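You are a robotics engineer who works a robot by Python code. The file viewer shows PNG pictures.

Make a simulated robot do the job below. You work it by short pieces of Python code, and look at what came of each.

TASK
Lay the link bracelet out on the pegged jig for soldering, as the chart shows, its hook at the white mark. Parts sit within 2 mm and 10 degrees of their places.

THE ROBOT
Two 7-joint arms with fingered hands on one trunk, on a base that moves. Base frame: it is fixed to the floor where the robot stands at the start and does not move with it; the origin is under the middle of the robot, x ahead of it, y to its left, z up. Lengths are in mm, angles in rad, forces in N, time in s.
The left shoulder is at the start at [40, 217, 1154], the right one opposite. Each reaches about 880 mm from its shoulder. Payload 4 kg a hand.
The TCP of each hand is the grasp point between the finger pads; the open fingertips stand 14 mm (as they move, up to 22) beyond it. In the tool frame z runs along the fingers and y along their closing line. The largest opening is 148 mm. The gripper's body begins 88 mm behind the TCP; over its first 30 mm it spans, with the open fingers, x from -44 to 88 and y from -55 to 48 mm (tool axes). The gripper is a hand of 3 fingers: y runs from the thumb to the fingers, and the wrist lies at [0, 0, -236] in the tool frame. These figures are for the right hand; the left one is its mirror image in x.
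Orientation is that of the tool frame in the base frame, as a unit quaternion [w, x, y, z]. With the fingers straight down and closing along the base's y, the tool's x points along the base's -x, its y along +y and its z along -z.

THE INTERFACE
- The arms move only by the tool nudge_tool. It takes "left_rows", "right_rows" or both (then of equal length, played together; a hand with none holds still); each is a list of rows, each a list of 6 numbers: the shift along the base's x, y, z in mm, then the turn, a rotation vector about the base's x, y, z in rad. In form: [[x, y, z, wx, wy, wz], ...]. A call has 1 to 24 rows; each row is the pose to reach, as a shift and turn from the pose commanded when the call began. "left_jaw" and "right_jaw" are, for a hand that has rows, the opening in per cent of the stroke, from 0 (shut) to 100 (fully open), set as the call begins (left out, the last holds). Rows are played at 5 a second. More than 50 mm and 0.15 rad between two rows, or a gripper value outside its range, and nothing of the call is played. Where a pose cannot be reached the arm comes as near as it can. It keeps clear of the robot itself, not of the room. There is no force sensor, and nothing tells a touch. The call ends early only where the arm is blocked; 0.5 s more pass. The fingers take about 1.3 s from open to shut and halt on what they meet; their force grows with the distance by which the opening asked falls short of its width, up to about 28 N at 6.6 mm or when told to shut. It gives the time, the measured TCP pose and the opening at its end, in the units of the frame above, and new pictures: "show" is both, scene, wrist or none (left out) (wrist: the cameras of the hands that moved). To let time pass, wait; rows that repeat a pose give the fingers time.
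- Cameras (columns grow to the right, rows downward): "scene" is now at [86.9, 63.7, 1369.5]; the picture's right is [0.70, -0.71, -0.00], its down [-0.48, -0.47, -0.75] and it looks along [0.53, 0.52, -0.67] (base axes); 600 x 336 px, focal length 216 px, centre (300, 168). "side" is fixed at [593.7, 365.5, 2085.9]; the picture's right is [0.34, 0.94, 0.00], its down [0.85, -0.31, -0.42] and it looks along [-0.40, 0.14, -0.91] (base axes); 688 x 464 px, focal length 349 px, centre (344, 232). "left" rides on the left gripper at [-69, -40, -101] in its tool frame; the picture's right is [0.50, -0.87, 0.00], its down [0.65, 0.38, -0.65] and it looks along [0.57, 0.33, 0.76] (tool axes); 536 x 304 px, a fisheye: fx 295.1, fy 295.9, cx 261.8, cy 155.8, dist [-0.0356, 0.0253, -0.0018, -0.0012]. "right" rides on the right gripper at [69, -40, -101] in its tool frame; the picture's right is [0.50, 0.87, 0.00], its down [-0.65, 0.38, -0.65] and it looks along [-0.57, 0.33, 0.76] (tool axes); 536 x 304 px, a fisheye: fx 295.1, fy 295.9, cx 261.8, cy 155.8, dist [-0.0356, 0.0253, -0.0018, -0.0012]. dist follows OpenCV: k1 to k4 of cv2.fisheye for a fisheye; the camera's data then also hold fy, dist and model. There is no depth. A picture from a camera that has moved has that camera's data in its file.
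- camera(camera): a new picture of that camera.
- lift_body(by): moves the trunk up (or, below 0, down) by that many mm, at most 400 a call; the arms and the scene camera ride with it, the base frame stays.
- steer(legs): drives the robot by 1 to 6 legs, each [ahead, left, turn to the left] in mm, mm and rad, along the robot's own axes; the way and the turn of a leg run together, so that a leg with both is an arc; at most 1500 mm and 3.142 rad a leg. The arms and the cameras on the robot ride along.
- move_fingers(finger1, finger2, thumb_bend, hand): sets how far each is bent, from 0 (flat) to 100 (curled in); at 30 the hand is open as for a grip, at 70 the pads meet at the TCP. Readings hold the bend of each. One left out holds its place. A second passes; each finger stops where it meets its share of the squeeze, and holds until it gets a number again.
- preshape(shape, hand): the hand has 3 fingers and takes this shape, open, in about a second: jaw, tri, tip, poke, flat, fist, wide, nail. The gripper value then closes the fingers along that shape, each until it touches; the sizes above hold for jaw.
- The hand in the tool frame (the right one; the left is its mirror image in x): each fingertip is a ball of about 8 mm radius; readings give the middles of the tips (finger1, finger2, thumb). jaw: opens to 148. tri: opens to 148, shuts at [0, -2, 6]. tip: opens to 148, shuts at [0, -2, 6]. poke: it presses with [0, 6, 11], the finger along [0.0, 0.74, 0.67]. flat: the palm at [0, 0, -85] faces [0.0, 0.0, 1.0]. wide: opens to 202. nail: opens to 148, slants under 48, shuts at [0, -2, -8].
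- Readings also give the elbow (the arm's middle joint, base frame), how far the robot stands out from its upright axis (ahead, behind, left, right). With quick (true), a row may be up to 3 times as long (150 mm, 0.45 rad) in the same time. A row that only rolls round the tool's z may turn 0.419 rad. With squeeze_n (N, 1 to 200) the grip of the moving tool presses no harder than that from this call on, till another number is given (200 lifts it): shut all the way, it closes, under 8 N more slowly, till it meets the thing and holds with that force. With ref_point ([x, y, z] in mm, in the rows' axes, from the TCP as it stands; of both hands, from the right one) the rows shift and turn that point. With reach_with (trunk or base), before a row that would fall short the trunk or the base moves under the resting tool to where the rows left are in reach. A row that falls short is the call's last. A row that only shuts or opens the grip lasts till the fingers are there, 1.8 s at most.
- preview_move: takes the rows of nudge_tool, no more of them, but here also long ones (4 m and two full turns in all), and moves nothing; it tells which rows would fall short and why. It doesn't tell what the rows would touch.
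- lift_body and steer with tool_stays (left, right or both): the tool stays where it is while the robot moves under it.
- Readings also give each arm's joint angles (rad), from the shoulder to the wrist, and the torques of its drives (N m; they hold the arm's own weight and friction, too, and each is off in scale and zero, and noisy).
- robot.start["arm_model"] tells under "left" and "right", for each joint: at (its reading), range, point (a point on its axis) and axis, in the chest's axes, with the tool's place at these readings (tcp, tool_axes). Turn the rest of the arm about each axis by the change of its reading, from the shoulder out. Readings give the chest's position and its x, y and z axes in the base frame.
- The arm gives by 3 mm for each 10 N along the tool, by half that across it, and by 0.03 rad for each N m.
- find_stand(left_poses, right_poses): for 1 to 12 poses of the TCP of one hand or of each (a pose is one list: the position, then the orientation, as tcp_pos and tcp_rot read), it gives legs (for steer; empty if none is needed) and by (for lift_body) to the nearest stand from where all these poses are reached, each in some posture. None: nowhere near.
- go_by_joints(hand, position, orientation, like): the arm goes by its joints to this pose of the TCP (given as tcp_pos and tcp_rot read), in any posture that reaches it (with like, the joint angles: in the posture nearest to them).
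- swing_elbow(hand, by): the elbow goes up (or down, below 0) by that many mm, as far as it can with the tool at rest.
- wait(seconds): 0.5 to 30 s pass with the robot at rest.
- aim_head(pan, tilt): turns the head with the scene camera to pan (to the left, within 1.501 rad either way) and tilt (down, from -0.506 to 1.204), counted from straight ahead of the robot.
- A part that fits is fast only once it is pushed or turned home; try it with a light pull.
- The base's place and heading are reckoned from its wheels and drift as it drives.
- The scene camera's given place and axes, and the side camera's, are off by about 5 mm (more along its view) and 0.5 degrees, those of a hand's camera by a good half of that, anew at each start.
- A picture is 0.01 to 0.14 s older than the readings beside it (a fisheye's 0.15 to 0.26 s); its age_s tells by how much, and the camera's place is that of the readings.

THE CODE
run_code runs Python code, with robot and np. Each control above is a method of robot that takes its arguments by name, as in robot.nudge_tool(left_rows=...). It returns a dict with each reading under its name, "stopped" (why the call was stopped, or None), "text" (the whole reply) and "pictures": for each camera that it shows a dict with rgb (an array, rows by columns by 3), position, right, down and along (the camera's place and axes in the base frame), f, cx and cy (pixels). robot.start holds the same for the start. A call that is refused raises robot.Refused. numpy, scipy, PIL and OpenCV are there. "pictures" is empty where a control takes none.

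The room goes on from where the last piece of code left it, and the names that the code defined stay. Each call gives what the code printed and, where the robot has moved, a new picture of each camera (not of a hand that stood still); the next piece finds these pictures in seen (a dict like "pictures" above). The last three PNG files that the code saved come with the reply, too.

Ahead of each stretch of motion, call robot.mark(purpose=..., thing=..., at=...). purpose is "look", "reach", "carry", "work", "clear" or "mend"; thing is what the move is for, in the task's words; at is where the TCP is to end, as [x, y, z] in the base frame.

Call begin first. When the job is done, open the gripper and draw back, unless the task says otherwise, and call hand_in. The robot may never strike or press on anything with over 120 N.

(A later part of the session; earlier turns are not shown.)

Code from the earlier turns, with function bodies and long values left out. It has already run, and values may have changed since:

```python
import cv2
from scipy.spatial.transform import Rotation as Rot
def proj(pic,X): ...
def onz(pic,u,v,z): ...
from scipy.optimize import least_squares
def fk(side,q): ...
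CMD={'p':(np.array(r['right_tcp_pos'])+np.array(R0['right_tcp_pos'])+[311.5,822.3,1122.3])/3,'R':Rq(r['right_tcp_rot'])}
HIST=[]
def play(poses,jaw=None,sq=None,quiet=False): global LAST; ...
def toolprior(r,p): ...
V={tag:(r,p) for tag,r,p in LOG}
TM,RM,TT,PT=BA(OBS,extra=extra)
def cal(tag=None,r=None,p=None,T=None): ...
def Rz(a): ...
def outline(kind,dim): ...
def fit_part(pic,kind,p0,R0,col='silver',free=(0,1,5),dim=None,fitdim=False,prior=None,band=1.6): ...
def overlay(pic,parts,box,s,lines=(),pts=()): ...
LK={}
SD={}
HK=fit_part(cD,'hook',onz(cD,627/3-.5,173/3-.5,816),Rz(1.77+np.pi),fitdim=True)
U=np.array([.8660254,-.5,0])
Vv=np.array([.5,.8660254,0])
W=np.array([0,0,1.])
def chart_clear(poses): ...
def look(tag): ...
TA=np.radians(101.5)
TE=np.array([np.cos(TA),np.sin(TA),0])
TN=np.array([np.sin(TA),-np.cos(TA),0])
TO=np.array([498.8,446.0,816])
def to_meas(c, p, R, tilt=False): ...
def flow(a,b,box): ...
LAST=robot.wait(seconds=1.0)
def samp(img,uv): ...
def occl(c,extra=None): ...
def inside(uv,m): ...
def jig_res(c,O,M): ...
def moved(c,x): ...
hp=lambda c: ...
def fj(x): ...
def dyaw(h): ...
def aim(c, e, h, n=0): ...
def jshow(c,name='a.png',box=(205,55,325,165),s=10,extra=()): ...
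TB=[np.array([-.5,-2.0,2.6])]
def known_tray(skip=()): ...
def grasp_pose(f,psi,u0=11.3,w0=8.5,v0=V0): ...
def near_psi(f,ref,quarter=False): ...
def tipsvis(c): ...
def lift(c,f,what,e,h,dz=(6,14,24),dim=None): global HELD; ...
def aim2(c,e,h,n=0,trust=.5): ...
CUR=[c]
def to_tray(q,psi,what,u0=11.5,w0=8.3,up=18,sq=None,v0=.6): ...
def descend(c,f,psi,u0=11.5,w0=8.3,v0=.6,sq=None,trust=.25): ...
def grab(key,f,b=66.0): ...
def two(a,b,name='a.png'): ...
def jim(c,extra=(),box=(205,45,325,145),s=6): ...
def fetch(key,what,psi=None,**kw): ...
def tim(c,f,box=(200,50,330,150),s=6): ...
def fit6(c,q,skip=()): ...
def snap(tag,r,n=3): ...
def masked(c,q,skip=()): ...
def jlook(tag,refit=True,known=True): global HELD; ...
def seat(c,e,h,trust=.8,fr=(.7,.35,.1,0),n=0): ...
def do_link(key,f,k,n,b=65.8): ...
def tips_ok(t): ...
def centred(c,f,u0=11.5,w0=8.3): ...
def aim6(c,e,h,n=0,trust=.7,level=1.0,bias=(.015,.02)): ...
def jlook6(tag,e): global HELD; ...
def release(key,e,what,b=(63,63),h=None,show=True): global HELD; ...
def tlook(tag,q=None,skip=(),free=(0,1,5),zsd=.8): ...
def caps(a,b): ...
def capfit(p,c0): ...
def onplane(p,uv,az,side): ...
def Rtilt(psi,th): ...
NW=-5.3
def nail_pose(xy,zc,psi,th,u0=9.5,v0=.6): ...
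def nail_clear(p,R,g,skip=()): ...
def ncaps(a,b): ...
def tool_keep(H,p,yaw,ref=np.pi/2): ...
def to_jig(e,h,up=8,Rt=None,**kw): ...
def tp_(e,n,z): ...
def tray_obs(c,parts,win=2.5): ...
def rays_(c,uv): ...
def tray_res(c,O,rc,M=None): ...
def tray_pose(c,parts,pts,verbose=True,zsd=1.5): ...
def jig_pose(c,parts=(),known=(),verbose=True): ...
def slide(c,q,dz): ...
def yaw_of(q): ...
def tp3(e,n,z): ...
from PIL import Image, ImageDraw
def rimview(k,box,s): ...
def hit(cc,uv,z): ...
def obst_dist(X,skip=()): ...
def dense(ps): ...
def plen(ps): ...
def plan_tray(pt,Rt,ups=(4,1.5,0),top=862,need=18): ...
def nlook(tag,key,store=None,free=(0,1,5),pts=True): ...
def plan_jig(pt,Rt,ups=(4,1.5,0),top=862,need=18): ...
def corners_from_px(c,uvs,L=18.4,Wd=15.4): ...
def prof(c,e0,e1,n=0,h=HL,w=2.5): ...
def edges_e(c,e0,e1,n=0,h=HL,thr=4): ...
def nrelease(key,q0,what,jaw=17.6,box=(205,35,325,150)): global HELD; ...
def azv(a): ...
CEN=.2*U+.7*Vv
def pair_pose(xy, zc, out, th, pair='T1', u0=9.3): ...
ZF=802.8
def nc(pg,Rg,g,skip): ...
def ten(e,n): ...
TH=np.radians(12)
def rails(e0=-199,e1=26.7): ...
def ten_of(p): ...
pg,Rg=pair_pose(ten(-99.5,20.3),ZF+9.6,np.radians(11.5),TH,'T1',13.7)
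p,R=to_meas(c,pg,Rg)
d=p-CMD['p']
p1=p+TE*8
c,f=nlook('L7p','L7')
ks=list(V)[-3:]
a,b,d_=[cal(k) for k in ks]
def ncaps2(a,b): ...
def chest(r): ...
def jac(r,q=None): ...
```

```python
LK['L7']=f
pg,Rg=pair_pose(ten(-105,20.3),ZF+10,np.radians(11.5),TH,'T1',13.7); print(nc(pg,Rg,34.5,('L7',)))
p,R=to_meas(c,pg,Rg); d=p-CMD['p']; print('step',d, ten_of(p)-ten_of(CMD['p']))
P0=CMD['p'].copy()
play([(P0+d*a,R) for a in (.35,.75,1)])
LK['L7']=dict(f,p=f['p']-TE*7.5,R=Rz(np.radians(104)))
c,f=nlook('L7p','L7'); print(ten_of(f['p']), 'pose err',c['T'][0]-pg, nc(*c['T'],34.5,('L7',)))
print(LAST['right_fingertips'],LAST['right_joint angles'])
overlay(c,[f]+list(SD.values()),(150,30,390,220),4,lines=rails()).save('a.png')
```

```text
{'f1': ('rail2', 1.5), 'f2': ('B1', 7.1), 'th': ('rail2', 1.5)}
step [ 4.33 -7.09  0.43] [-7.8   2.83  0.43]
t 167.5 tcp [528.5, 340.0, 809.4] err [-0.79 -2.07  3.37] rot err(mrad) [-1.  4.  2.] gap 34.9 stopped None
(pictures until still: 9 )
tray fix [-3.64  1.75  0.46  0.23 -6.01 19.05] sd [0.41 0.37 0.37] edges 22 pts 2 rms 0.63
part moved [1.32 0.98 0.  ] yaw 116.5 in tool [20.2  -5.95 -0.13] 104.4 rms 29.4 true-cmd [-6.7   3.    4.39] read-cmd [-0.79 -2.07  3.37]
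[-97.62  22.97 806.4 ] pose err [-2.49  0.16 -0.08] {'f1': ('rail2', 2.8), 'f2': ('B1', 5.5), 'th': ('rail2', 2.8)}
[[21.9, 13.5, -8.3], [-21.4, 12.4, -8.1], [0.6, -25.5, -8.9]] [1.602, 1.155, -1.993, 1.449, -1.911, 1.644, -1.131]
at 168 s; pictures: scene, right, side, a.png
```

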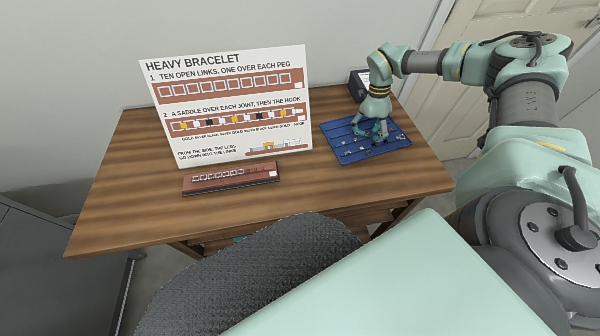

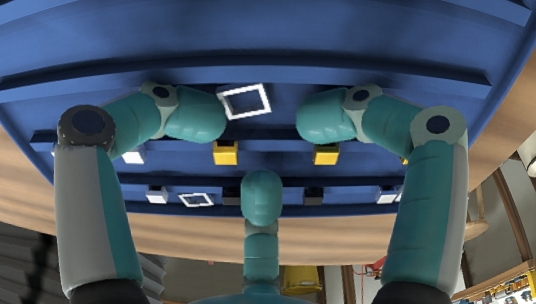

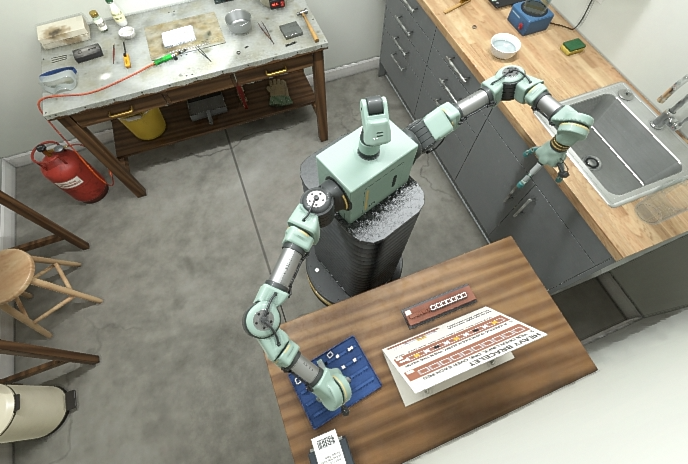

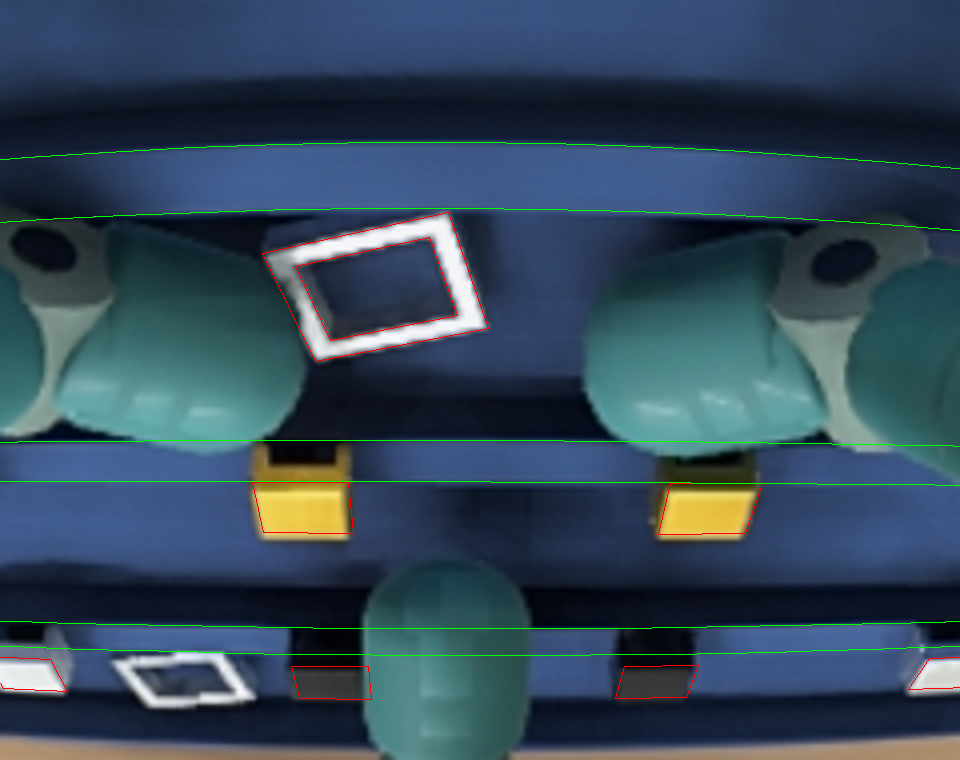

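```python
s0=robot.start['pictures']['side']['rgb']; s1=np.mean([robot.camera(camera='side')['pictures']['side']['rgb'].astype(float) for i in range(4)],0).astype(np.uint8)
def big(a,box,s): return Image.fromarray(a).crop(box).resize(((box[2]-box[0])*s,(box[3]-box[1])*s),Image.BICUBIC)
two(big(s0,(275,325,395,440),8),big(s1,(275,325,395,440),8))
def bluemask(a):
    a=a.astype(float); return np.clip((a[...,2]-a[...,0])/ (a.sum(-1)+30)*8+.3,0,1)
A,B=bluemask(s0),bluemask(s1)
for nm,box in (('left corner',(282,364,300,384)),('bottom corner',(304,412,324,434)),('top corner',(344,328,362,346)),('right corner',(372,376,390,394))):
    a=A[box[1]:box[3],box[0]:box[2]]; 
    from scipy.ndimage import shift as ndshift
    def ff(x): return (ndshift(B,(-x[1],-x[0]),order=1)[box[1]:box[3],box[0]:box[2]]-a).ravel()
    s=least_squares(ff,[.3,.3],diff_step=None,x_scale=1,loss='soft_l1',f_scale=.1); print(nm,s.x,np.sqrt(np.mean(s.fun**2)))
ks=list(V)[-4:]; ims=[Image.fromarray(V[k][1]['rgb']) for k in ks]
W_=Image.new('RGB',(1072,608)); [W_.paste(im,((i%2)*536,(i//2)*304)) for i,im in enumerate(ims)]; W_.resize((1608,912)).save('b.png')
```

```text
left corner [0.08 1.27] 0.298364679510218
bottom corner [-0.28  1.45] 0.07767694609094279
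top corner [0.57 1.67] 0.05590989079761884
right corner [0.19 2.31] 0.04495570226358804
at 168 s; pictures: a.png, b.png
```

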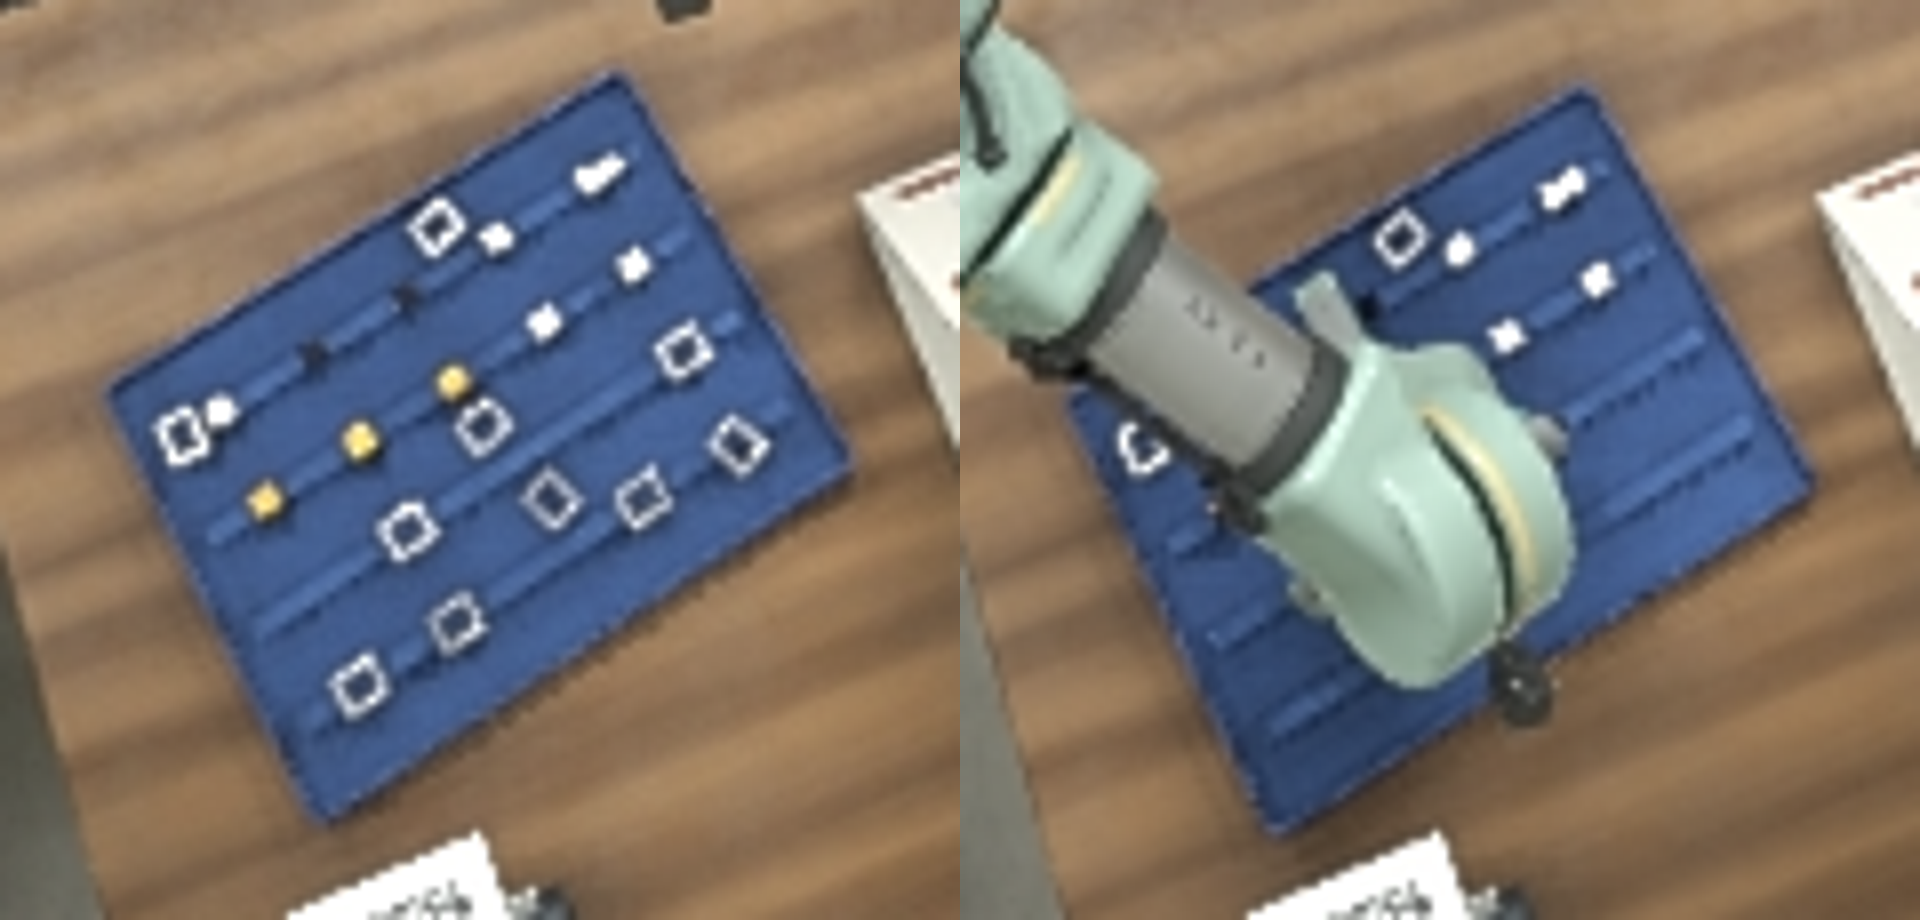

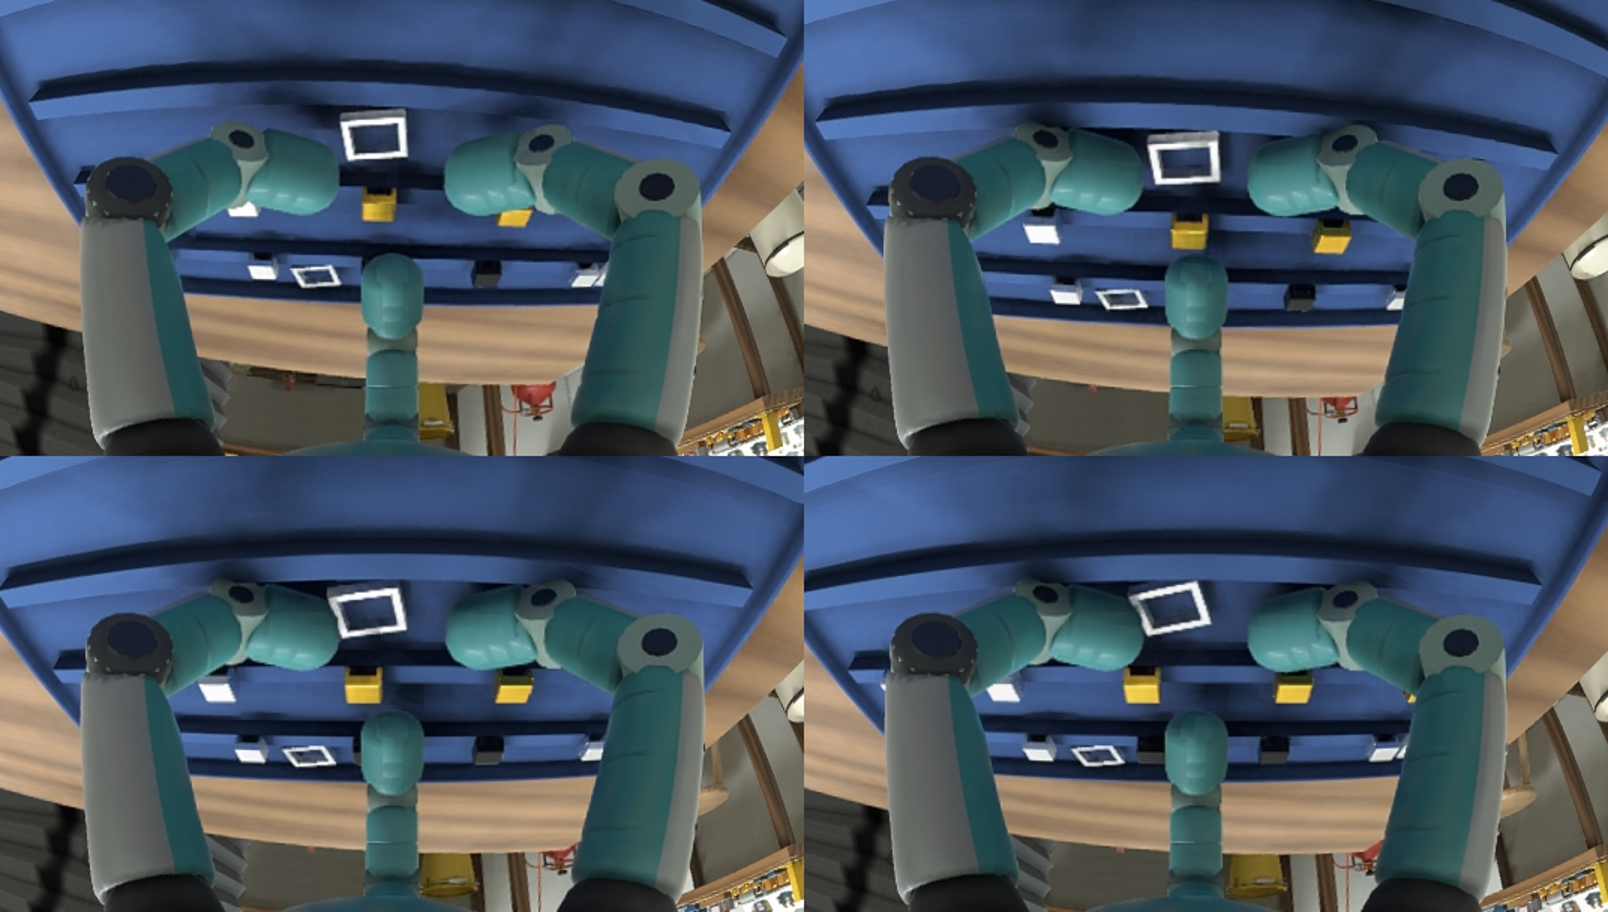

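```python
sp=robot.start['pictures']['side']
def side_xy(u,v,z=810):
    d=np.array(sp['along'])+(u-sp['cx'])/sp['f']*np.array(sp['right'])+(v-sp['cy'])/sp['f']*np.array(sp['down']); o=np.array(sp['position']); return (o+d*(z-o[2])/d[2])[:2]
P=[(316,427,-.28,1.45),(352,335,.57,1.67),(381,383,.19,2.31)]
A_=np.array([side_xy(u,v) for u,v,a,b in P]); B_=np.array([side_xy(u+a,v+b) for u,v,a,b in P]); print(B_-A_)
cen=c['T'][0][:2]
s=least_squares(lambda x:((A_-cen)@Rz(x[2])[:2,:2].T+cen+x[:2]-B_).ravel(),[0,0,0]); print('side:',s.x[:2],s.x[2]*1000,s.fun)
# wrist: same, with a loose prior on the heading
def tray_pose(c,parts,pts,verbose=True,zsd=1.5,sd=(2,2,4)):
    c0=c; x=np.zeros(6)
    for win in (2.8,1.5):
        O=tray_obs(c,parts,win); rc=rays_(c,O[:,2:4]) if len(O) else None; ob=[]
        for q in pts:
            cu=proj(c,q['p']+1.1*outline(q['kind'],q['dim'])[0][:4]@q['R'].T)
            if inside(cu,occl(c)) and np.linalg.norm(q['p']-c['position'])<200:
                f=fit_part(c,q['kind'],q['p'],q['R'],col=q.get('col','silver'),free=(0,1))
                if f['rms']<30 and np.linalg.norm(f['p']-q['p'])<5: ob.append((q['p'],proj(c,f['p'])[0],.5 if q['kind']=='link' else 1.2))
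        def fr(x):
            d=moved(c0,x); return np.concatenate([tray_res(d,O,rc)]+[(proj(d,X)[0]-uv)/s for X,uv,s in ob]+[x/[sd[0],sd[1],zsd,4,4,sd[2]]])
        s=least_squares(fr,x,loss='soft_l1'); x=s.x; c=moved(c0,x)
    sd_=np.sqrt(np.diag(np.linalg.inv(s.jac.T@s.jac)))
    if verbose: print('tray fix',x,'sd',sd_[:3],'edges',len(O),'pts',len(ob),'rms',round(float(np.sqrt(np.mean(s.fun[:-6]**2))),2))
    c['O']=O; return c
allp=lambda: list(LK.values())+list(SD.values())+([HK] if HK is not None else [])
LK['L7']=f
c_=tray_pose(c,allp(),known_tray(('L7',)),sd=(5,5,30))
tr,Rr=toolprior(LAST,V[list(V)[-1]][1])
print('wrist: true(tray frame)-read',c_['T'][0]-tr, Rot.from_matrix(c_['T'][1]@Rr.T).as_rotvec()*1000)
for k in ('82L7h','83L7g'):
    cc=cal(k); t0,R0_=cc['T']; cc=tray_pose(moved(cc,np.array([-.5,3,1.5,0,0,0])),allp(),known_tray(('L7',)),sd=(5,5,30),verbose=False); print(k,cc['T'][0]-t0,Rot.from_matrix(cc['T'][1]@R0_.T).as_rotvec()*1000)
```

```text
[[ 3.56 -2.09]
 [ 6.06 -0.09]
 [ 6.79 -2.1 ]]
side: [ 4.86 -0.99] -11.253696837410875 [ 0.2  -0.37  0.06  0.19 -0.27  0.18]
tray fix [ 0.18  0.01  0.18  0.22 -2.   -0.11] sd [0.2  0.32 0.2 ] edges 33 pts 2 rms 0.8
wrist: true(tray frame)-read [-5.77  4.94  1.73] [ 0.44 -8.02 18.94]
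82L7h [-0.72  4.32  2.34] [0.39 0.21 6.14]
83L7g [-0.77  3.12  1.92] [ 2.32 -1.35  5.69]
at 168 s; pictures: none, as the robot has not moved
```

```python
def move_tray(cen,d,a):
    global TO,TE,TN,TA,HK
    Rr=Rz(a); cen=np.r_[cen[:2],0]; d=np.r_[d[:2],0]; fp=lambda p:Rr@(p-cen)+cen+d
    TO=fp(TO); TE=Rr@TE; TN=Rr@TN; TA=TA+a
    for S in (LK,SD):
        for k in S: S[k]=dict(S[k],p=fp(S[k]['p']),R=Rr@S[k]['R'])
    if HK is not None: HK=dict(HK,p=fp(HK['p']),R=Rr@HK['R'])
    return fp,Rr
print(TO,TE,TN,TA)
fp,Rr=move_tray(c_['T'][0],np.array([5.0,-1.3]),-.0125)
c=dict(c_); c.update(cal(p=c_,T=(fp(c_['T'][0]),Rr@c_['T'][1]))); c=tray_pose(c,allp(),known_tray(('L7',))); CUR[0]=c; TB[0]=c['T'][0]-CMD['p']; print(TB[0])
q=LK['L7']; f=fit_part(c,'link',q['p'],q['R']); f['col']='silver'; LK['L7']=f; print(ten_of(f['p']),np.degrees(yaw_of(f)-TA))
```

```text
[498.8 446.  816. ] [-0.2   0.98  0.  ] [0.98 0.2  0.  ] 1.7715091907742444
tray fix [ 0.04  0.    0.04  0.01 -0.74  0.06] sd [0.19 0.31 0.2 ] edges 33 pts 2 rms 0.79
[-1.48  1.71  4.61]
[-97.65  22.96 806.4 ] 14.918996585096341
at 168 s; pictures: none, as the robot has not moved
```

```python
def tipsurf(g,a=9.7,b=9.6,pw=4,L=24,slant=29,dense=False):
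    # surface points of the three last finger links in the tool frame
    out={}; sl=np.radians(slant); ph=np.linspace(0,2*np.pi,28 if not dense else 48,endpoint=False)
    for nm,az in (('f1',30),('f2',150),('th',-90)):
        er=azv(az); et=azv(az+90); ax=er*np.cos(sl)-W*np.sin(sl); nn=er*np.sin(sl)+W*np.cos(sl); o=er*(g/2+10)+W*NW+CEN; P=[]
        for s in np.r_[-10*np.sin(np.radians([88,70,50,30,15])),np.arange(0,L+.1,2)]:
            k=np.sqrt(1-(s/10)**2) if s<0 else 1; p_=2+(pw-2)*np.clip((s+6)/10,0,1)
            rr=(np.abs(np.cos(ph)/a)**p_+np.abs(np.sin(ph)/b)**p_)**(-1/p_)*k
            P.append(o+ax*s+np.outer(rr*np.cos(ph),et)+np.outer(rr*np.sin(ph),nn))
        out[nm]=np.vstack(P)
    return out
def sdist(X,skip=()):
    e=(X-TO)@TE; n=(X-TO)@TN; z=X[:,2]; out={}
    def bd(*d):
        d=np.array(d); return np.linalg.norm(np.clip(d,0,None),axis=0)+np.minimum(d.max(0),0)
    for k,n0 in enumerate((-39.5,0,39.5,79)): out['rail%d'%k]=bd(np.abs(e+86)-113,np.abs(n-n0)-3.65,z-809.4)
    out['rim']=np.minimum.reduce([bd(np.abs(n+73.5)-2,z-811,np.abs(e+85.5)-127),bd(np.abs(n-113)-2,z-811,np.abs(e+85.5)-127),bd(np.abs(e-39)-2,z-811,np.abs(n-19.75)-95),bd(np.abs(e+210)-2,z-811,np.abs(n-19.75)-95)])
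    for k,q in list(LK.items())+list(SD.items())+([('H',HK)] if HK is not None else []):
        if k in skip: continue
        d=(X-q['p'])@q['R']; out[k]=bd(np.abs(d[:,0])-q['dim'][0]/2,np.abs(d[:,1])-q['dim'][1]/2,d[:,2])
    return out
def bclear(p,R,g,skip=(),both=False,**kw):
    res={}
    for nm,P in tipsurf(g,**kw).items():
        o={k:float(v.min()) for k,v in sdist(p+P@R.T,skip).items()}
        fix={k:v for k,v in o.items() if k.startswith('r')}; par={k:v for k,v in o.items() if not k.startswith('r')}
        k1=min(fix,key=fix.get); k2=min(par,key=par.get); res[nm]=(k1,round(fix[k1],1),k2,round(par[k2],1))
    return res
for pw in (2,3,4,6,10): print(pw,bclear(*c['T'],34.9,('L7',),pw=pw))
t,R=c['T']; box=(140,70,380,240); s=5
im=overlay(c,[],box,s); dr=ImageDraw.Draw(im)
for nm,P in tipsurf(34.9,pw=5,dense=True).items():
    uv=proj(c,t+P@R.T); h=cv2.convexHull(((uv-box[:2]+.5)*s).astype(np.float32))[:,0]; dr.line([tuple(x) for x in h]+[tuple(h[0])],fill='red')
im.save('a.png')
```

```text
2 {'f1': ('rail2', 3.8, 'G2', 3.9), 'f2': ('rail0', 8.4, 'B1', 6.5), 'th': ('rail2', 3.8, 'G1', 4.2)}
3 {'f1': ('rail2', 2.7, 'G2', 3.9), 'f2': ('rail0', 8.4, 'B1', 5.4), 'th': ('rail2', 2.7, 'G1', 4.2)}
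4 {'f1': ('rail2', 2.1, 'G2', 3.9), 'f2': ('rail0', 8.4, 'B1', 4.8), 'th': ('rail2', 2.2, 'G1', 4.2)}
6 {'f1': ('rail2', 1.6, 'G2', 3.9), 'f2': ('rail0', 8.4, 'B1', 4.3), 'th': ('rail2', 1.7, 'G1', 4.2)}
10 {'f1': ('rail2', 1.3, 'G2', 3.8), 'f2': ('rail0', 8.4, 'B1', 4.0), 'th': ('rail2', 1.4, 'G1', 4.2)}
at 168 s; pictures: a.png
```

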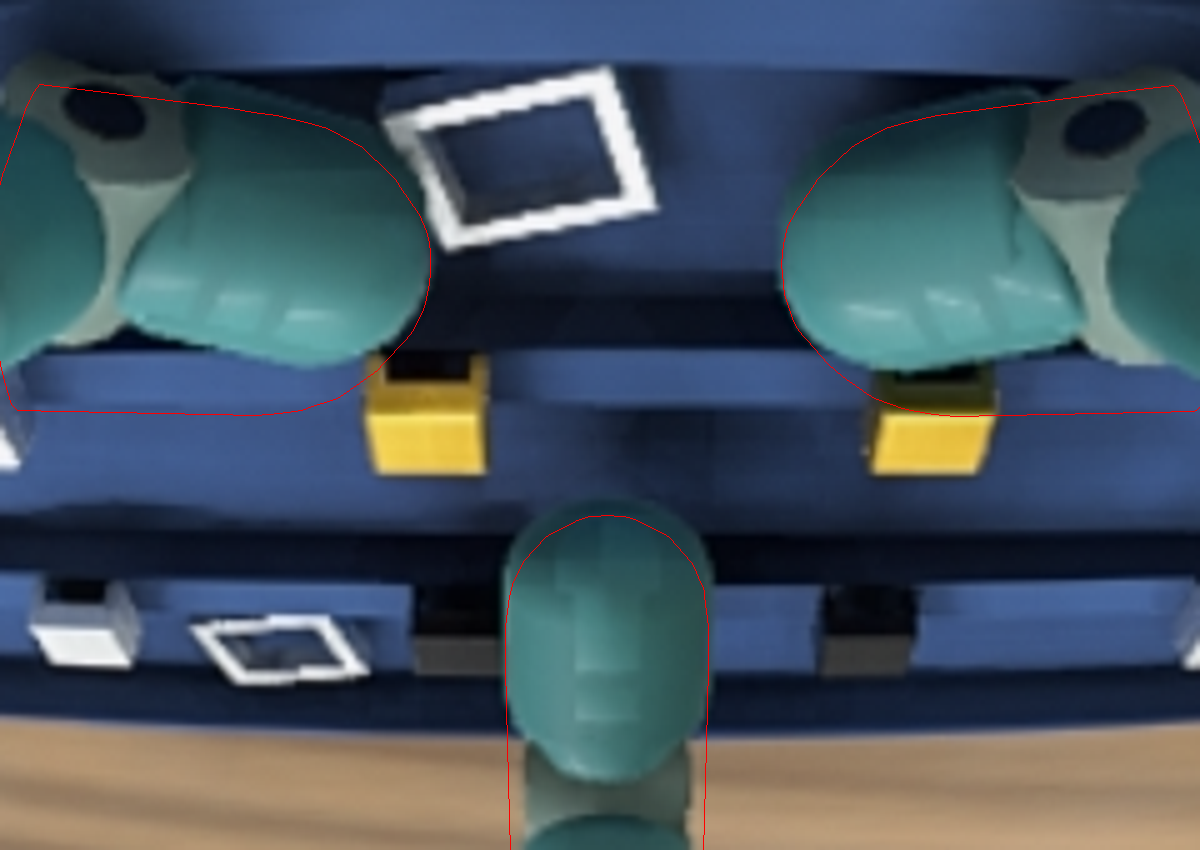

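```python
SIL={'th':[(190,80),(250,88),(300,100),(350,117),(390,150),(420,200),(430,250),(425,290),(400,330),(360,358),(310,366),(250,355),(180,335),(128,314)],
'f1':[(1025,90),(960,100),(900,115),(840,138),(800,175),(782,230),(783,280),(810,330),(850,362),(900,370),(980,355),(1050,335),(1081,317)],
'f2':[(607,498),(550,510),(515,545),(503,600),(503,680),(520,735),(560,770),(607,782),(660,768),(700,725),(712,660),(712,580),(690,530),(650,505)]}
def tipsurf2(g,x,nph=28,Lx=0):
    r0,w0,sl,a,b,cap,pw,L,cu,cv,tap=x; out={}; sl=np.radians(sl); ph=np.linspace(0,2*np.pi,nph,endpoint=False)
    for nm,az in (('f1',30),('f2',150),('th',-90)):
        er=azv(az); et=azv(az+90); ax=er*np.cos(sl)-W*np.sin(sl); nn=er*np.sin(sl)+W*np.cos(sl); o=er*(g/2+r0)+W*w0+cu*U+cv*Vv; P=[]
        for s in np.r_[-cap*np.sin(np.radians([89,75,60,45,30,15])),np.linspace(0,L+Lx,9)]:
            k=np.sqrt(1-(s/cap)**2) if s<0 else 1; bb=b*(1+tap*max(s,0)/20)
            rr=(np.abs(np.cos(ph)/a)**pw+np.abs(np.sin(ph)/bb)**pw)**(-1/pw)*k
            P.append(o+ax*s+np.outer(rr*np.cos(ph),et)+np.outer(rr*np.sin(ph),nn))
        out[nm]=np.vstack(P)
    return out
t,R=c['T']; box=(140,70,380,240); s=5
x0=np.array([10,-4.5,18,9.8,8.5,10,3,14,.2,.7,0]); sx=np.array([1.5,2,12,1,2,2,1.5,4,.7,.5,.15])
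def res(x):
    out=[]
    for nm,P in tipsurf2(34.9,x,40).items():
        uv=(proj(c,t+P@R.T)-box[:2]+.5)*s; h=cv2.convexHull(uv.astype(np.float32))
        out+=[cv2.pointPolygonTest(h,(float(u),float(v)),True)/4 for u,v in SIL[nm]]
    return np.r_[out,(x-x0)/sx]
so=least_squares(res,x0,x_scale=sx,diff_step=None,jac=lambda x:np.array([(res(x+np.eye(len(x))[i]*sx[i]*.05)-res(x-np.eye(len(x))[i]*sx[i]*.05))/(sx[i]*.1) for i in range(len(x))]).T); FX=so.x; print(FX,np.sqrt(np.mean(so.fun[:-11]**2)))
im=overlay(c,[],box,s); dr=ImageDraw.Draw(im)
for nm,P in tipsurf2(34.9,FX,48).items():
    uv=proj(c,t+P@R.T); h=cv2.convexHull(((uv-box[:2]+.5)*s).astype(np.float32))[:,0]; dr.line([tuple(x) for x in h]+[tuple(h[0])],fill='red')
    X=t+P@R.T; print(nm,'lowest',X[:,2].min()-ZF,{k:round(float(v.min()),1) for k,v in sdist(X).items() if v.min()<6})
im.save('a.png')
```

```text
code120:10: RuntimeWarning: divide by zero encountered in power
  rr=(np.abs(np.cos(ph)/a)**pw+np.abs(np.sin(ph)/bb)**pw)**(-1/pw)*k
numpy/_core/numeric.py:995: RuntimeWarning: invalid value encountered in multiply
  return multiply(a.ravel()[:, newaxis], b.ravel()[newaxis, :], out)
code120:11: RuntimeWarning: invalid value encountered in multiply
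  P.append(o+ax*s+np.outer(rr*np.cos(ph),et)+np.outer(rr*np.sin(ph),nn))
[10.14 -2.57 11.05 10.47 11.68  9.71  1.61 12.82  0.6   0.67  0.17] 0.9404406646004323
f1 lowest -4.061417401470749 {'rail1': 4.4, 'rail2': 2.2, 'G2': 3.3}
f2 lowest 4.453893540037711 {'rail0': 1.3, 'B1': 2.4}
th lowest -4.195920888614978 {'rail1': 4.2, 'rail2': 2.4, 'L7': -0.3, 'G1': 3.7}
at 168 s; pictures: a.png
```

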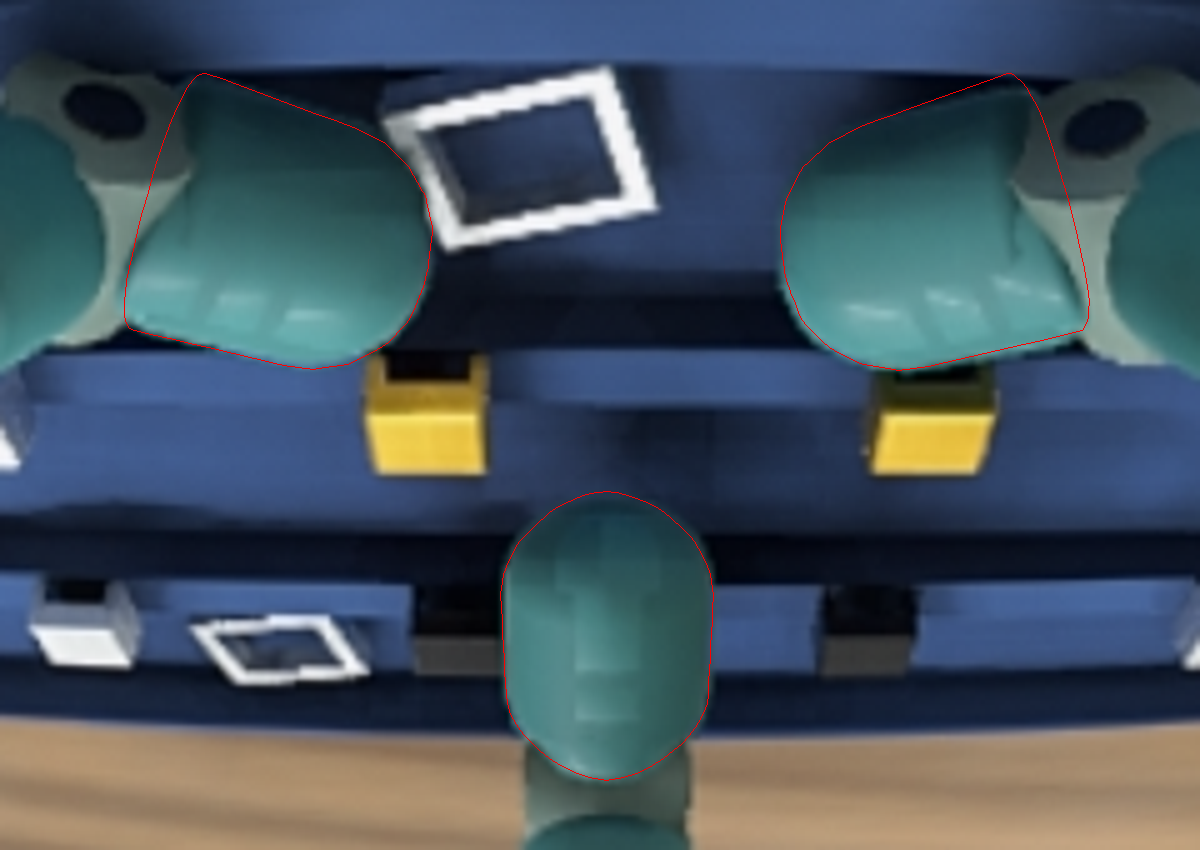

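```python
def tool_ray(c,u,v):
    t,R=c['T']; X=np.array(onz(c,u,v,700.)).reshape(-1); o=R.T@(c['position']-t); d=R.T@(X-c['position']); return o,d/np.linalg.norm(d)
for nm,az,uv,sg in (('th',-90,(105,113),1),('f1',30,(1105,128),-1)):
    o,d=tool_ray(c,140+uv[0]/5-.5,70+uv[1]/5-.5); er=azv(az); et=azv(az+90)*sg
    for off in (8.5,10):
        s_=((CEN+et*off-o)@et)/(d@et); X=o+d*s_-CEN; print(nm,off,'r',round(X@er,1),'w',round(X[2],1))
    # radius of the knuckle disc
    for uv2 in ({'th':[(30,55),(5,110),(100,182),(185,170),(190,100)],'f1':[(1160,65),(1200,110),(1125,195),(1020,185),(1030,115)]}[nm]):
        o,d=tool_ray(c,140+uv2[0]/5-.5,70+uv2[1]/5-.5); s_=((CEN+et*9-o)@et)/(d@et); X=o+d*s_-CEN; print('    rim pt r',round(X@er,1),'w',round(X[2],1))
```

```text
th 8.5 r 47.1 w -9.7
th 10 r 46.9 w -11.9
    rim pt r 54.4 w -7.4
    rim pt r 53.5 w -15.2
    rim pt r 44.9 w -18.4
    rim pt r 39.8 w -13.0
    rim pt r 41.8 w -4.1
f1 8.5 r 46.4 w -11.3
f1 10 r 46.2 w -13.5
    rim pt r 52.4 w -7.3
    rim pt r 53.1 w -14.7
    rim pt r 45.3 w -20.3
    rim pt r 38.9 w -14.3
    rim pt r 41.7 w -6.4
at 168 s; pictures: none, as the robot has not moved
```

```python
o,d=tool_ray(c,88,124); er=azv(-90); et=azv(0); s_=((CEN+et*10-o)@et)/(d@et); X=o+d*s_-CEN; print('next joint',X@er,X[2])
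def finger_pts(rk=7.3,hk=8.9):
    P=[]; tip=[]
    for la in np.radians([-80,-60,-40,-20,0,20,40,60,80]):
        for lo in np.linspace(0,2*np.pi,20,endpoint=False): tip.append([10+10*np.cos(la)*np.cos(lo),10*np.cos(la)*np.sin(lo),-5.3+(9.7 if la>0 else 9)*np.sin(la)])
    tip=np.array(tip); ph=np.linspace(0,2*np.pi,20,endpoint=False)
    kn=np.array([[29.2+rk*np.cos(a),y,-11.7+rk*np.sin(a)] for a in ph for y in (-hk,-hk/2,0,hk/2,hk)])
    from scipy.spatial import ConvexHull
    A=np.vstack([tip,kn]); H=ConvexHull(A); out=[A]
    for sx_ in H.simplices:
        for i,j in ((0,1),(1,2),(0,2)):
            a,b=A[sx_[i]],A[sx_[j]]; L=np.linalg.norm(a-b)
            if L>5: out.append(a+np.outer(np.linspace(0,1,int(L/2)+1)[1:-1],b-a))
    for a in (.25,.5,.75): out.append(kn+a*np.array([17,0,-22.]))
    return np.unique(np.round(np.vstack(out),1),axis=0)
FP=finger_pts(); print(FP.shape)
def fingers_pts(g):
    return {nm:np.outer(FP[:,0]+g/2,azv(az))+np.outer(FP[:,1],azv(az+90))+np.outer(FP[:,2],W)+CEN for nm,az in (('f1',30),('f2',150),('th',-90))}
def bclear(p,R,g,skip=()):
    res={}
    for nm,P in fingers_pts(g).items():
        o={k:float(v.min()) for k,v in sdist(p+P@R.T,skip).items()}
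        fix={k:v for k,v in o.items() if k.startswith('r')}; par={k:v for k,v in o.items() if not k.startswith('r')}
        k1=min(fix,key=fix.get); k2=min(par,key=par.get); res[nm]=(k1,round(fix[k1],1),k2,round(par[k2],1))
    return res
print('now',bclear(*c['T'],34.9,('L7',)), [round(float((c['T'][0]+P@c['T'][1].T)[:,2].min()-ZF),1) for P in fingers_pts(34.9).values()])
def score(pair,e,n,out,th,gaps=(26,19.5),key='L7',z=ZF+9.8):
    fx=[];pr=[]
    for gp in gaps:
        pg,Rg=pair_pose(ten(e,n),z,TA-np.pi/2+np.radians(out),np.radians(th),pair,(gp/2+10)/2)
        b=bclear(pg,Rg,gp,(key,)); fx+=[v[1] for v in b.values()]; pr+=[v[3] for v in b.values()]
    return min(fx),min(pr)
res=[]
for out in (180,184,188,192,196):
  for th in (2,5,8):
    for n in (22,23.5,25,26):
        res.append((score('T2',-97.6,n,out,th),out,th,n))
res.sort(key=lambda x:-min(x[0][0]+1,x[0][1])); print(*res[:8],sep='\n')
```

```text
next joint 61.46408219111966 -41.283325770669784
(1277, 3)
now {'f1': ('rail2', -0.4, 'G2', 4.0), 'f2': ('rail0', 8.1, 'B1', 4.8), 'th': ('rail2', -0.1, 'G1', 4.3)} [0.5, 8.8, 0.4]
((0.3, 2.1), 184, 5, 26)
((0.3, 3.1), 188, 2, 23.5)
((0.2, 2.0), 184, 2, 25)
((0.2, 2.9), 184, 2, 26)
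((0.7, 1.2), 184, 5, 25)
((0.2, 4.4), 188, 2, 25)
((0.1, 1.3), 184, 8, 26)
((0.1, 1.6), 188, 2, 22)
at 168 s; pictures: none, as the robot has not moved
```

```python
res=[]
for out in (185,187,189,191):
  for th in (2,3,4):
    for n in (23,24,25):
        res.append((score('T2',-97.6,n,out,th,gaps=(27,19.5)),out,th,n))
res.sort(key=lambda x:-min(x[0][0]+2,x[0][1])); print(*res[:5],sep='\n')
_,OUT2,TH2,N2=res[0]
def t2pose(e,n,gp,z=ZF+9.8,out=None,th=None): return pair_pose(ten(e,n),z,TA-np.pi/2+np.radians(OUT2 if out is None else out),np.radians(TH2 if th is None else th),'T2',(gp/2+10)/2)
pg,Rg=t2pose(-97.6,N2,27); print(bclear(pg,Rg,27,()))
OFF=np.array([-1.0,0.2,3.4])
pt=pg-OFF+[0,0,17]; P0=CMD['p'].copy(); R0_=CMD['R'].copy()
ps=[(P0+TE*.6-TN*.8+[0,0,3],R0_),(P0+TE-TN+[0,0,11],R0_)]
rv=Rot.from_matrix(Rg@R0_.T).as_rotvec(); N=int(np.ceil(np.linalg.norm(rv)/.14))+1
for i in range(1,N+1):
    a=i/N; b=np.interp(i,[0,1,N-1,N],[0,.5/(N-1),1-.5/(N-1),1]); p=P0+(pt-P0)*b; p[2]=np.interp(a,[0,.12,.3,.75,1],[P0[2]+11,P0[2]+19,P0[2]+24,pt[2]+6,pt[2]])
    ps.append((p,Rot.from_rotvec(rv*b).as_matrix()@R0_))
print(len(ps),[min(min(v[1],v[3]) for v in bclear(p+OFF,R,35).values()) for p,R in ps], chart_clear(ps))
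robot.mark(purpose="mend", thing="link", at=[float(v) for v in pg])
play(ps)
TB[0]=OFF.copy()
c,f=nlook('L7h2','L7'); print(ten_of(f['p']),np.degrees(yaw_of(f)-TA))
overlay(c,[f]+list(SD.values()),(150,30,390,220),4,lines=rails()).save('a.png')
```

```text
((0.4, 2.6), 187, 3, 24)
((0.5, 2.4), 187, 4, 24)
((0.4, 2.3), 185, 3, 25)
((0.3, 3.5), 187, 3, 25)
((0.3, 3.3), 187, 4, 25)
{'f1': ('rail3', 2.3, 'L7', 19.4), 'f2': ('rail2', 0.4, 'G2', 3.2), 'th': ('rail1', 0.9, 'L7', 2.9)}
12 [1.0, 4.5, 10.2, 13.8, 16.9, 17.0, 17.1, 15.3, 13.9, 13.1, 12.7, 12.2] 93.03068274497448
t 170.7 tcp [558.8, 356.7, 822.6] err [ 0.19 -0.33  1.11] rot err(mrad) [-4.  3. -9.] gap 35.0 stopped None
(pictures until still: 4 )
tray fix [-0.79  0.32  0.04 -1.19  2.2  -0.7 ] sd [0.1  0.43 0.17] edges 52 pts 2 rms 0.74
part moved [ 0.34 -0.97  0.  ] yaw 116.4 in tool [ -7.49 -10.47  17.21] 39.1 rms 18.9 true-cmd [-1.35  0.19  2.71] read-cmd [ 0.19 -0.33  1.11]
[-98.67  23.11 806.4 ] 15.620805525229075
at 171 s; pictures: scene, right, side, a.png
```

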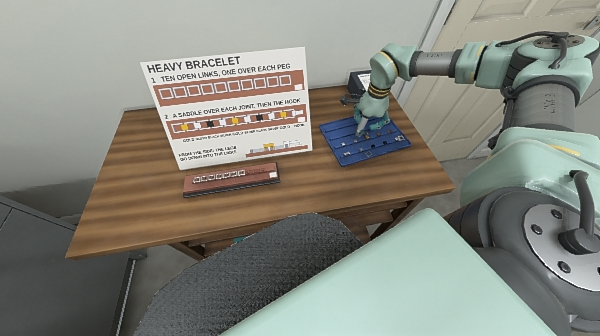

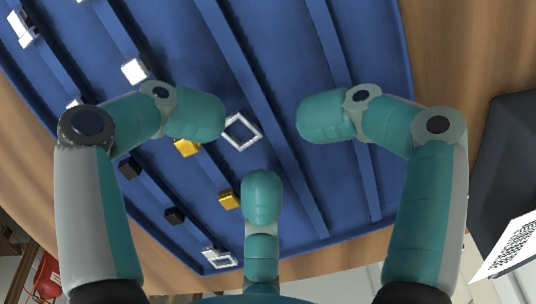

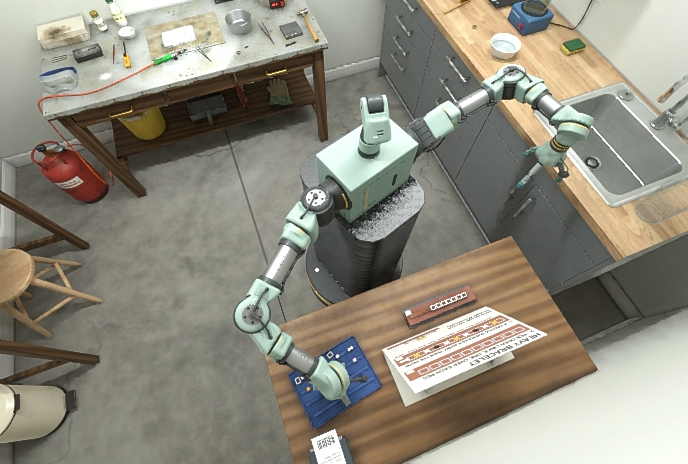

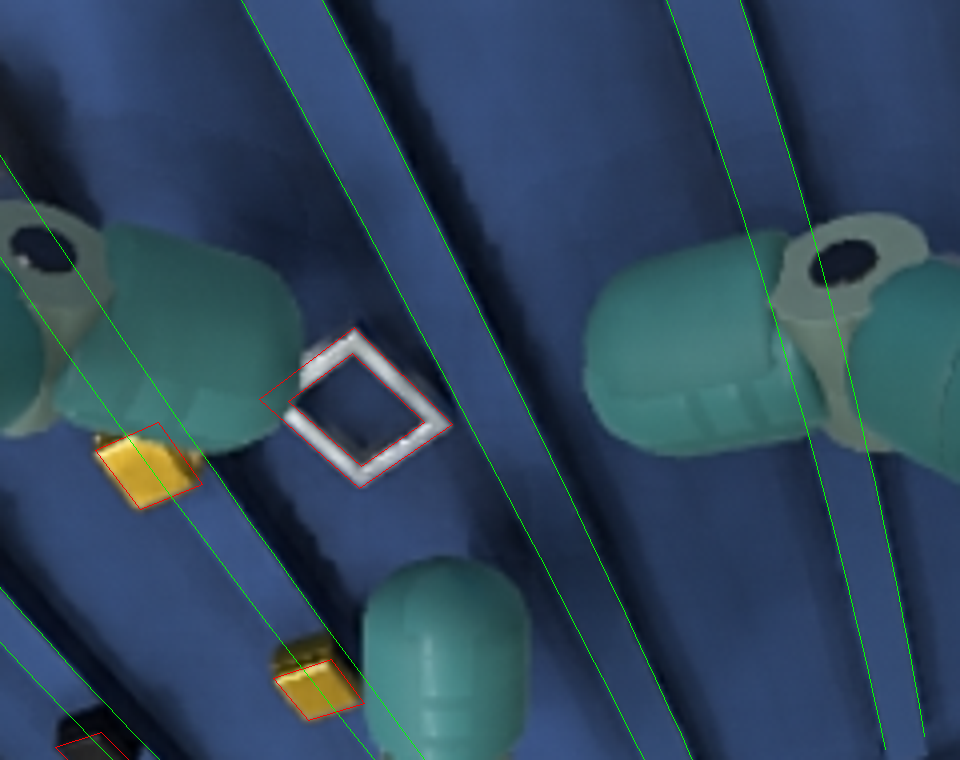

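```python
LK['L7']=f
pg,Rg=t2pose(-98.5,23.8,27,z=ZF+9.7); print(bclear(pg,Rg,27,()))
p,R=to_meas(c,pg,Rg); p=p+[0,0,-.9]; d=p-CMD['p']; print('step',d)
play([(p+[0,0,-d[2]*a],R) for a in (.85,.62,.38,.18,.05,0)],jaw=18.2)
TB[0]=TB[0]+[0,0,.9]
c,f=nlook('L7g2','L7'); print(ten_of(f['p']),np.degrees(yaw_of(f)-TA),'pose err',ten_of(c['T'][0])-ten_of(pg),bclear(*c['T'],27,()),LAST['right_fingertips'])
overlay(c,[f]+list(SD.values()),(150,30,390,220),4,lines=rails()).save('a.png')
```

```text
{'f1': ('rail3', 2.3, 'L7', 19.0), 'f2': ('rail2', 0.3, 'L7', 3.1), 'th': ('rail1', 0.7, 'L7', 3.0)}
step [  0.32  -0.91 -17.31]
t 172.2 tcp [557.4, 355.0, 806.1] err [-1.53 -1.12  1.93] rot err(mrad) [-1.  2. -5.] gap 27.0 stopped None
(pictures until still: 5 )
tray fix [-0.87 -0.15  0.52 -1.33  0.72  6.88] sd [0.38 1.98 0.15] edges 50 pts 0 rms 0.79
part moved [ 0.11 -0.67  0.  ] yaw 116.2 in tool [-5.96 -9.42  0.7 ] 37.9 rms 22.3 true-cmd [-2.2  -0.48  3.48] read-cmd [-1.53 -1.12  1.93]
[-99.35  23.1  806.4 ] 15.43047128426205 pose err [-0.49 -0.97 -0.14] {'f1': ('rail3', 2.5, 'L7', 17.9), 'f2': ('rail2', 0.9, 'G2', 2.9), 'th': ('rail1', 0.0, 'L7', 2.7)} [[18.9, 11.4, -9.6], [-19.2, 11.8, -7.7], [0.2, -21.6, -8.1]]
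at 172 s; pictures: scene, right, side, a.png
```

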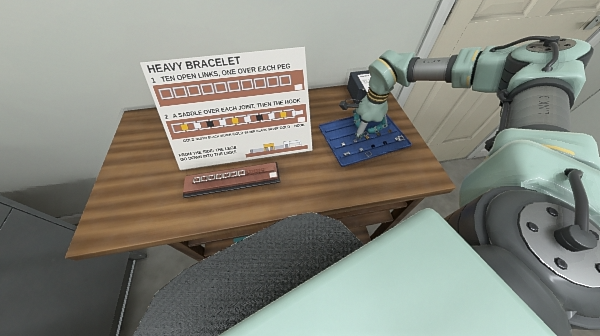

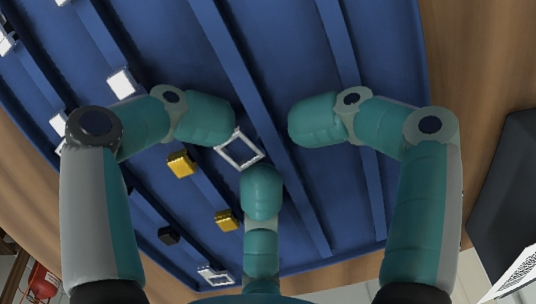

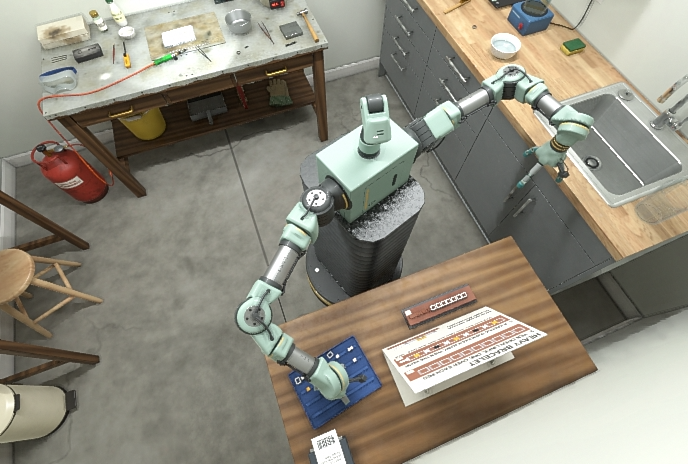

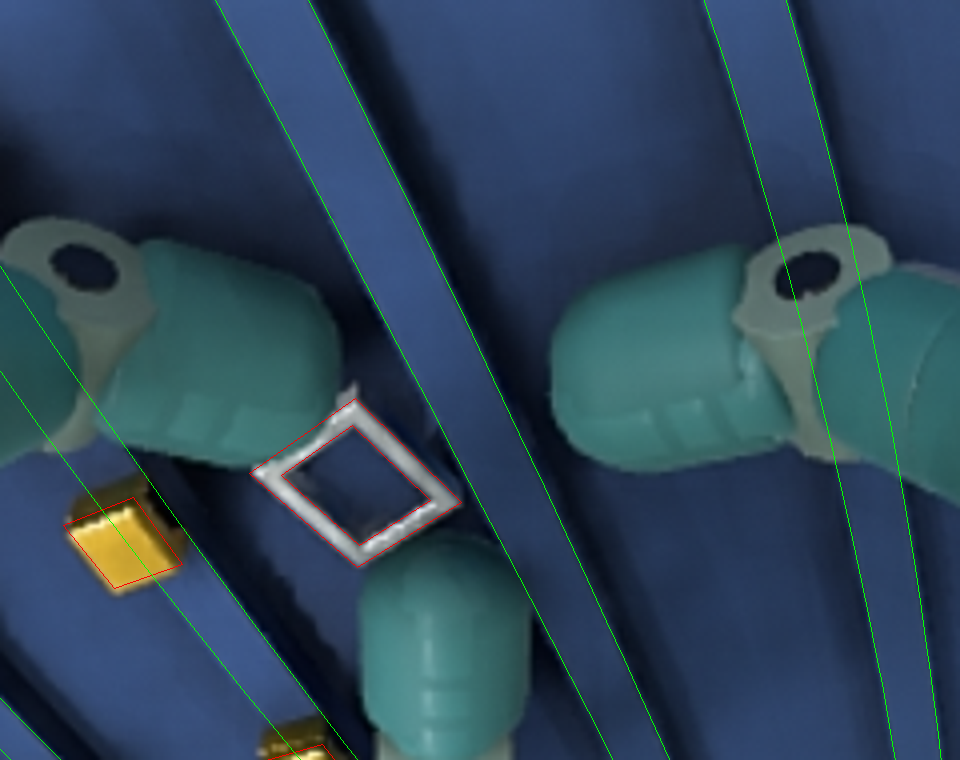

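```python
LK['L7']=f
p=CMD['p']-TN*.7+[0,0,-.3]; R=CMD['R']
play([(p,R)],jaw=12.8,sq=5)
c1=look('L7c'); print(LAST['right_fingertips'])
robot.mark(purpose="carry", thing="link (to a free rail, for a grip across its width)", at=[float(v) for v in tp3(-60,79,812)])
play([(p+[0,0,a],R) for a in (2,7,14)])
c2=look('L7l'); print(LAST['right_fingertips'])
two(overlay(c1,[],(190,95,310,195),7),overlay(c2,[],(190,95,310,195),7))
```

```text
t 173.4 tcp [557.2, 354.8, 806.5] err [-1.05 -1.19  2.63] rot err(mrad) [-3.  1. -6.] gap 20.0 stopped None
(pictures until still: 4 )
[[13.3, 6.2, -9.7], [-16.1, 10.1, -7.7], [0.3, -18.8, -7.7]]
t 174.5 tcp [557.7, 355.4, 820.4] err [-0.55 -0.59  2.53] rot err(mrad) [-1.  2. -5.] gap 20.0 stopped None
[[13.3, 6.2, -9.7], [-16.1, 10.1, -7.7], [0.3, -18.8, -7.7]]
at 175 s; pictures: scene, right, side, a.png
```

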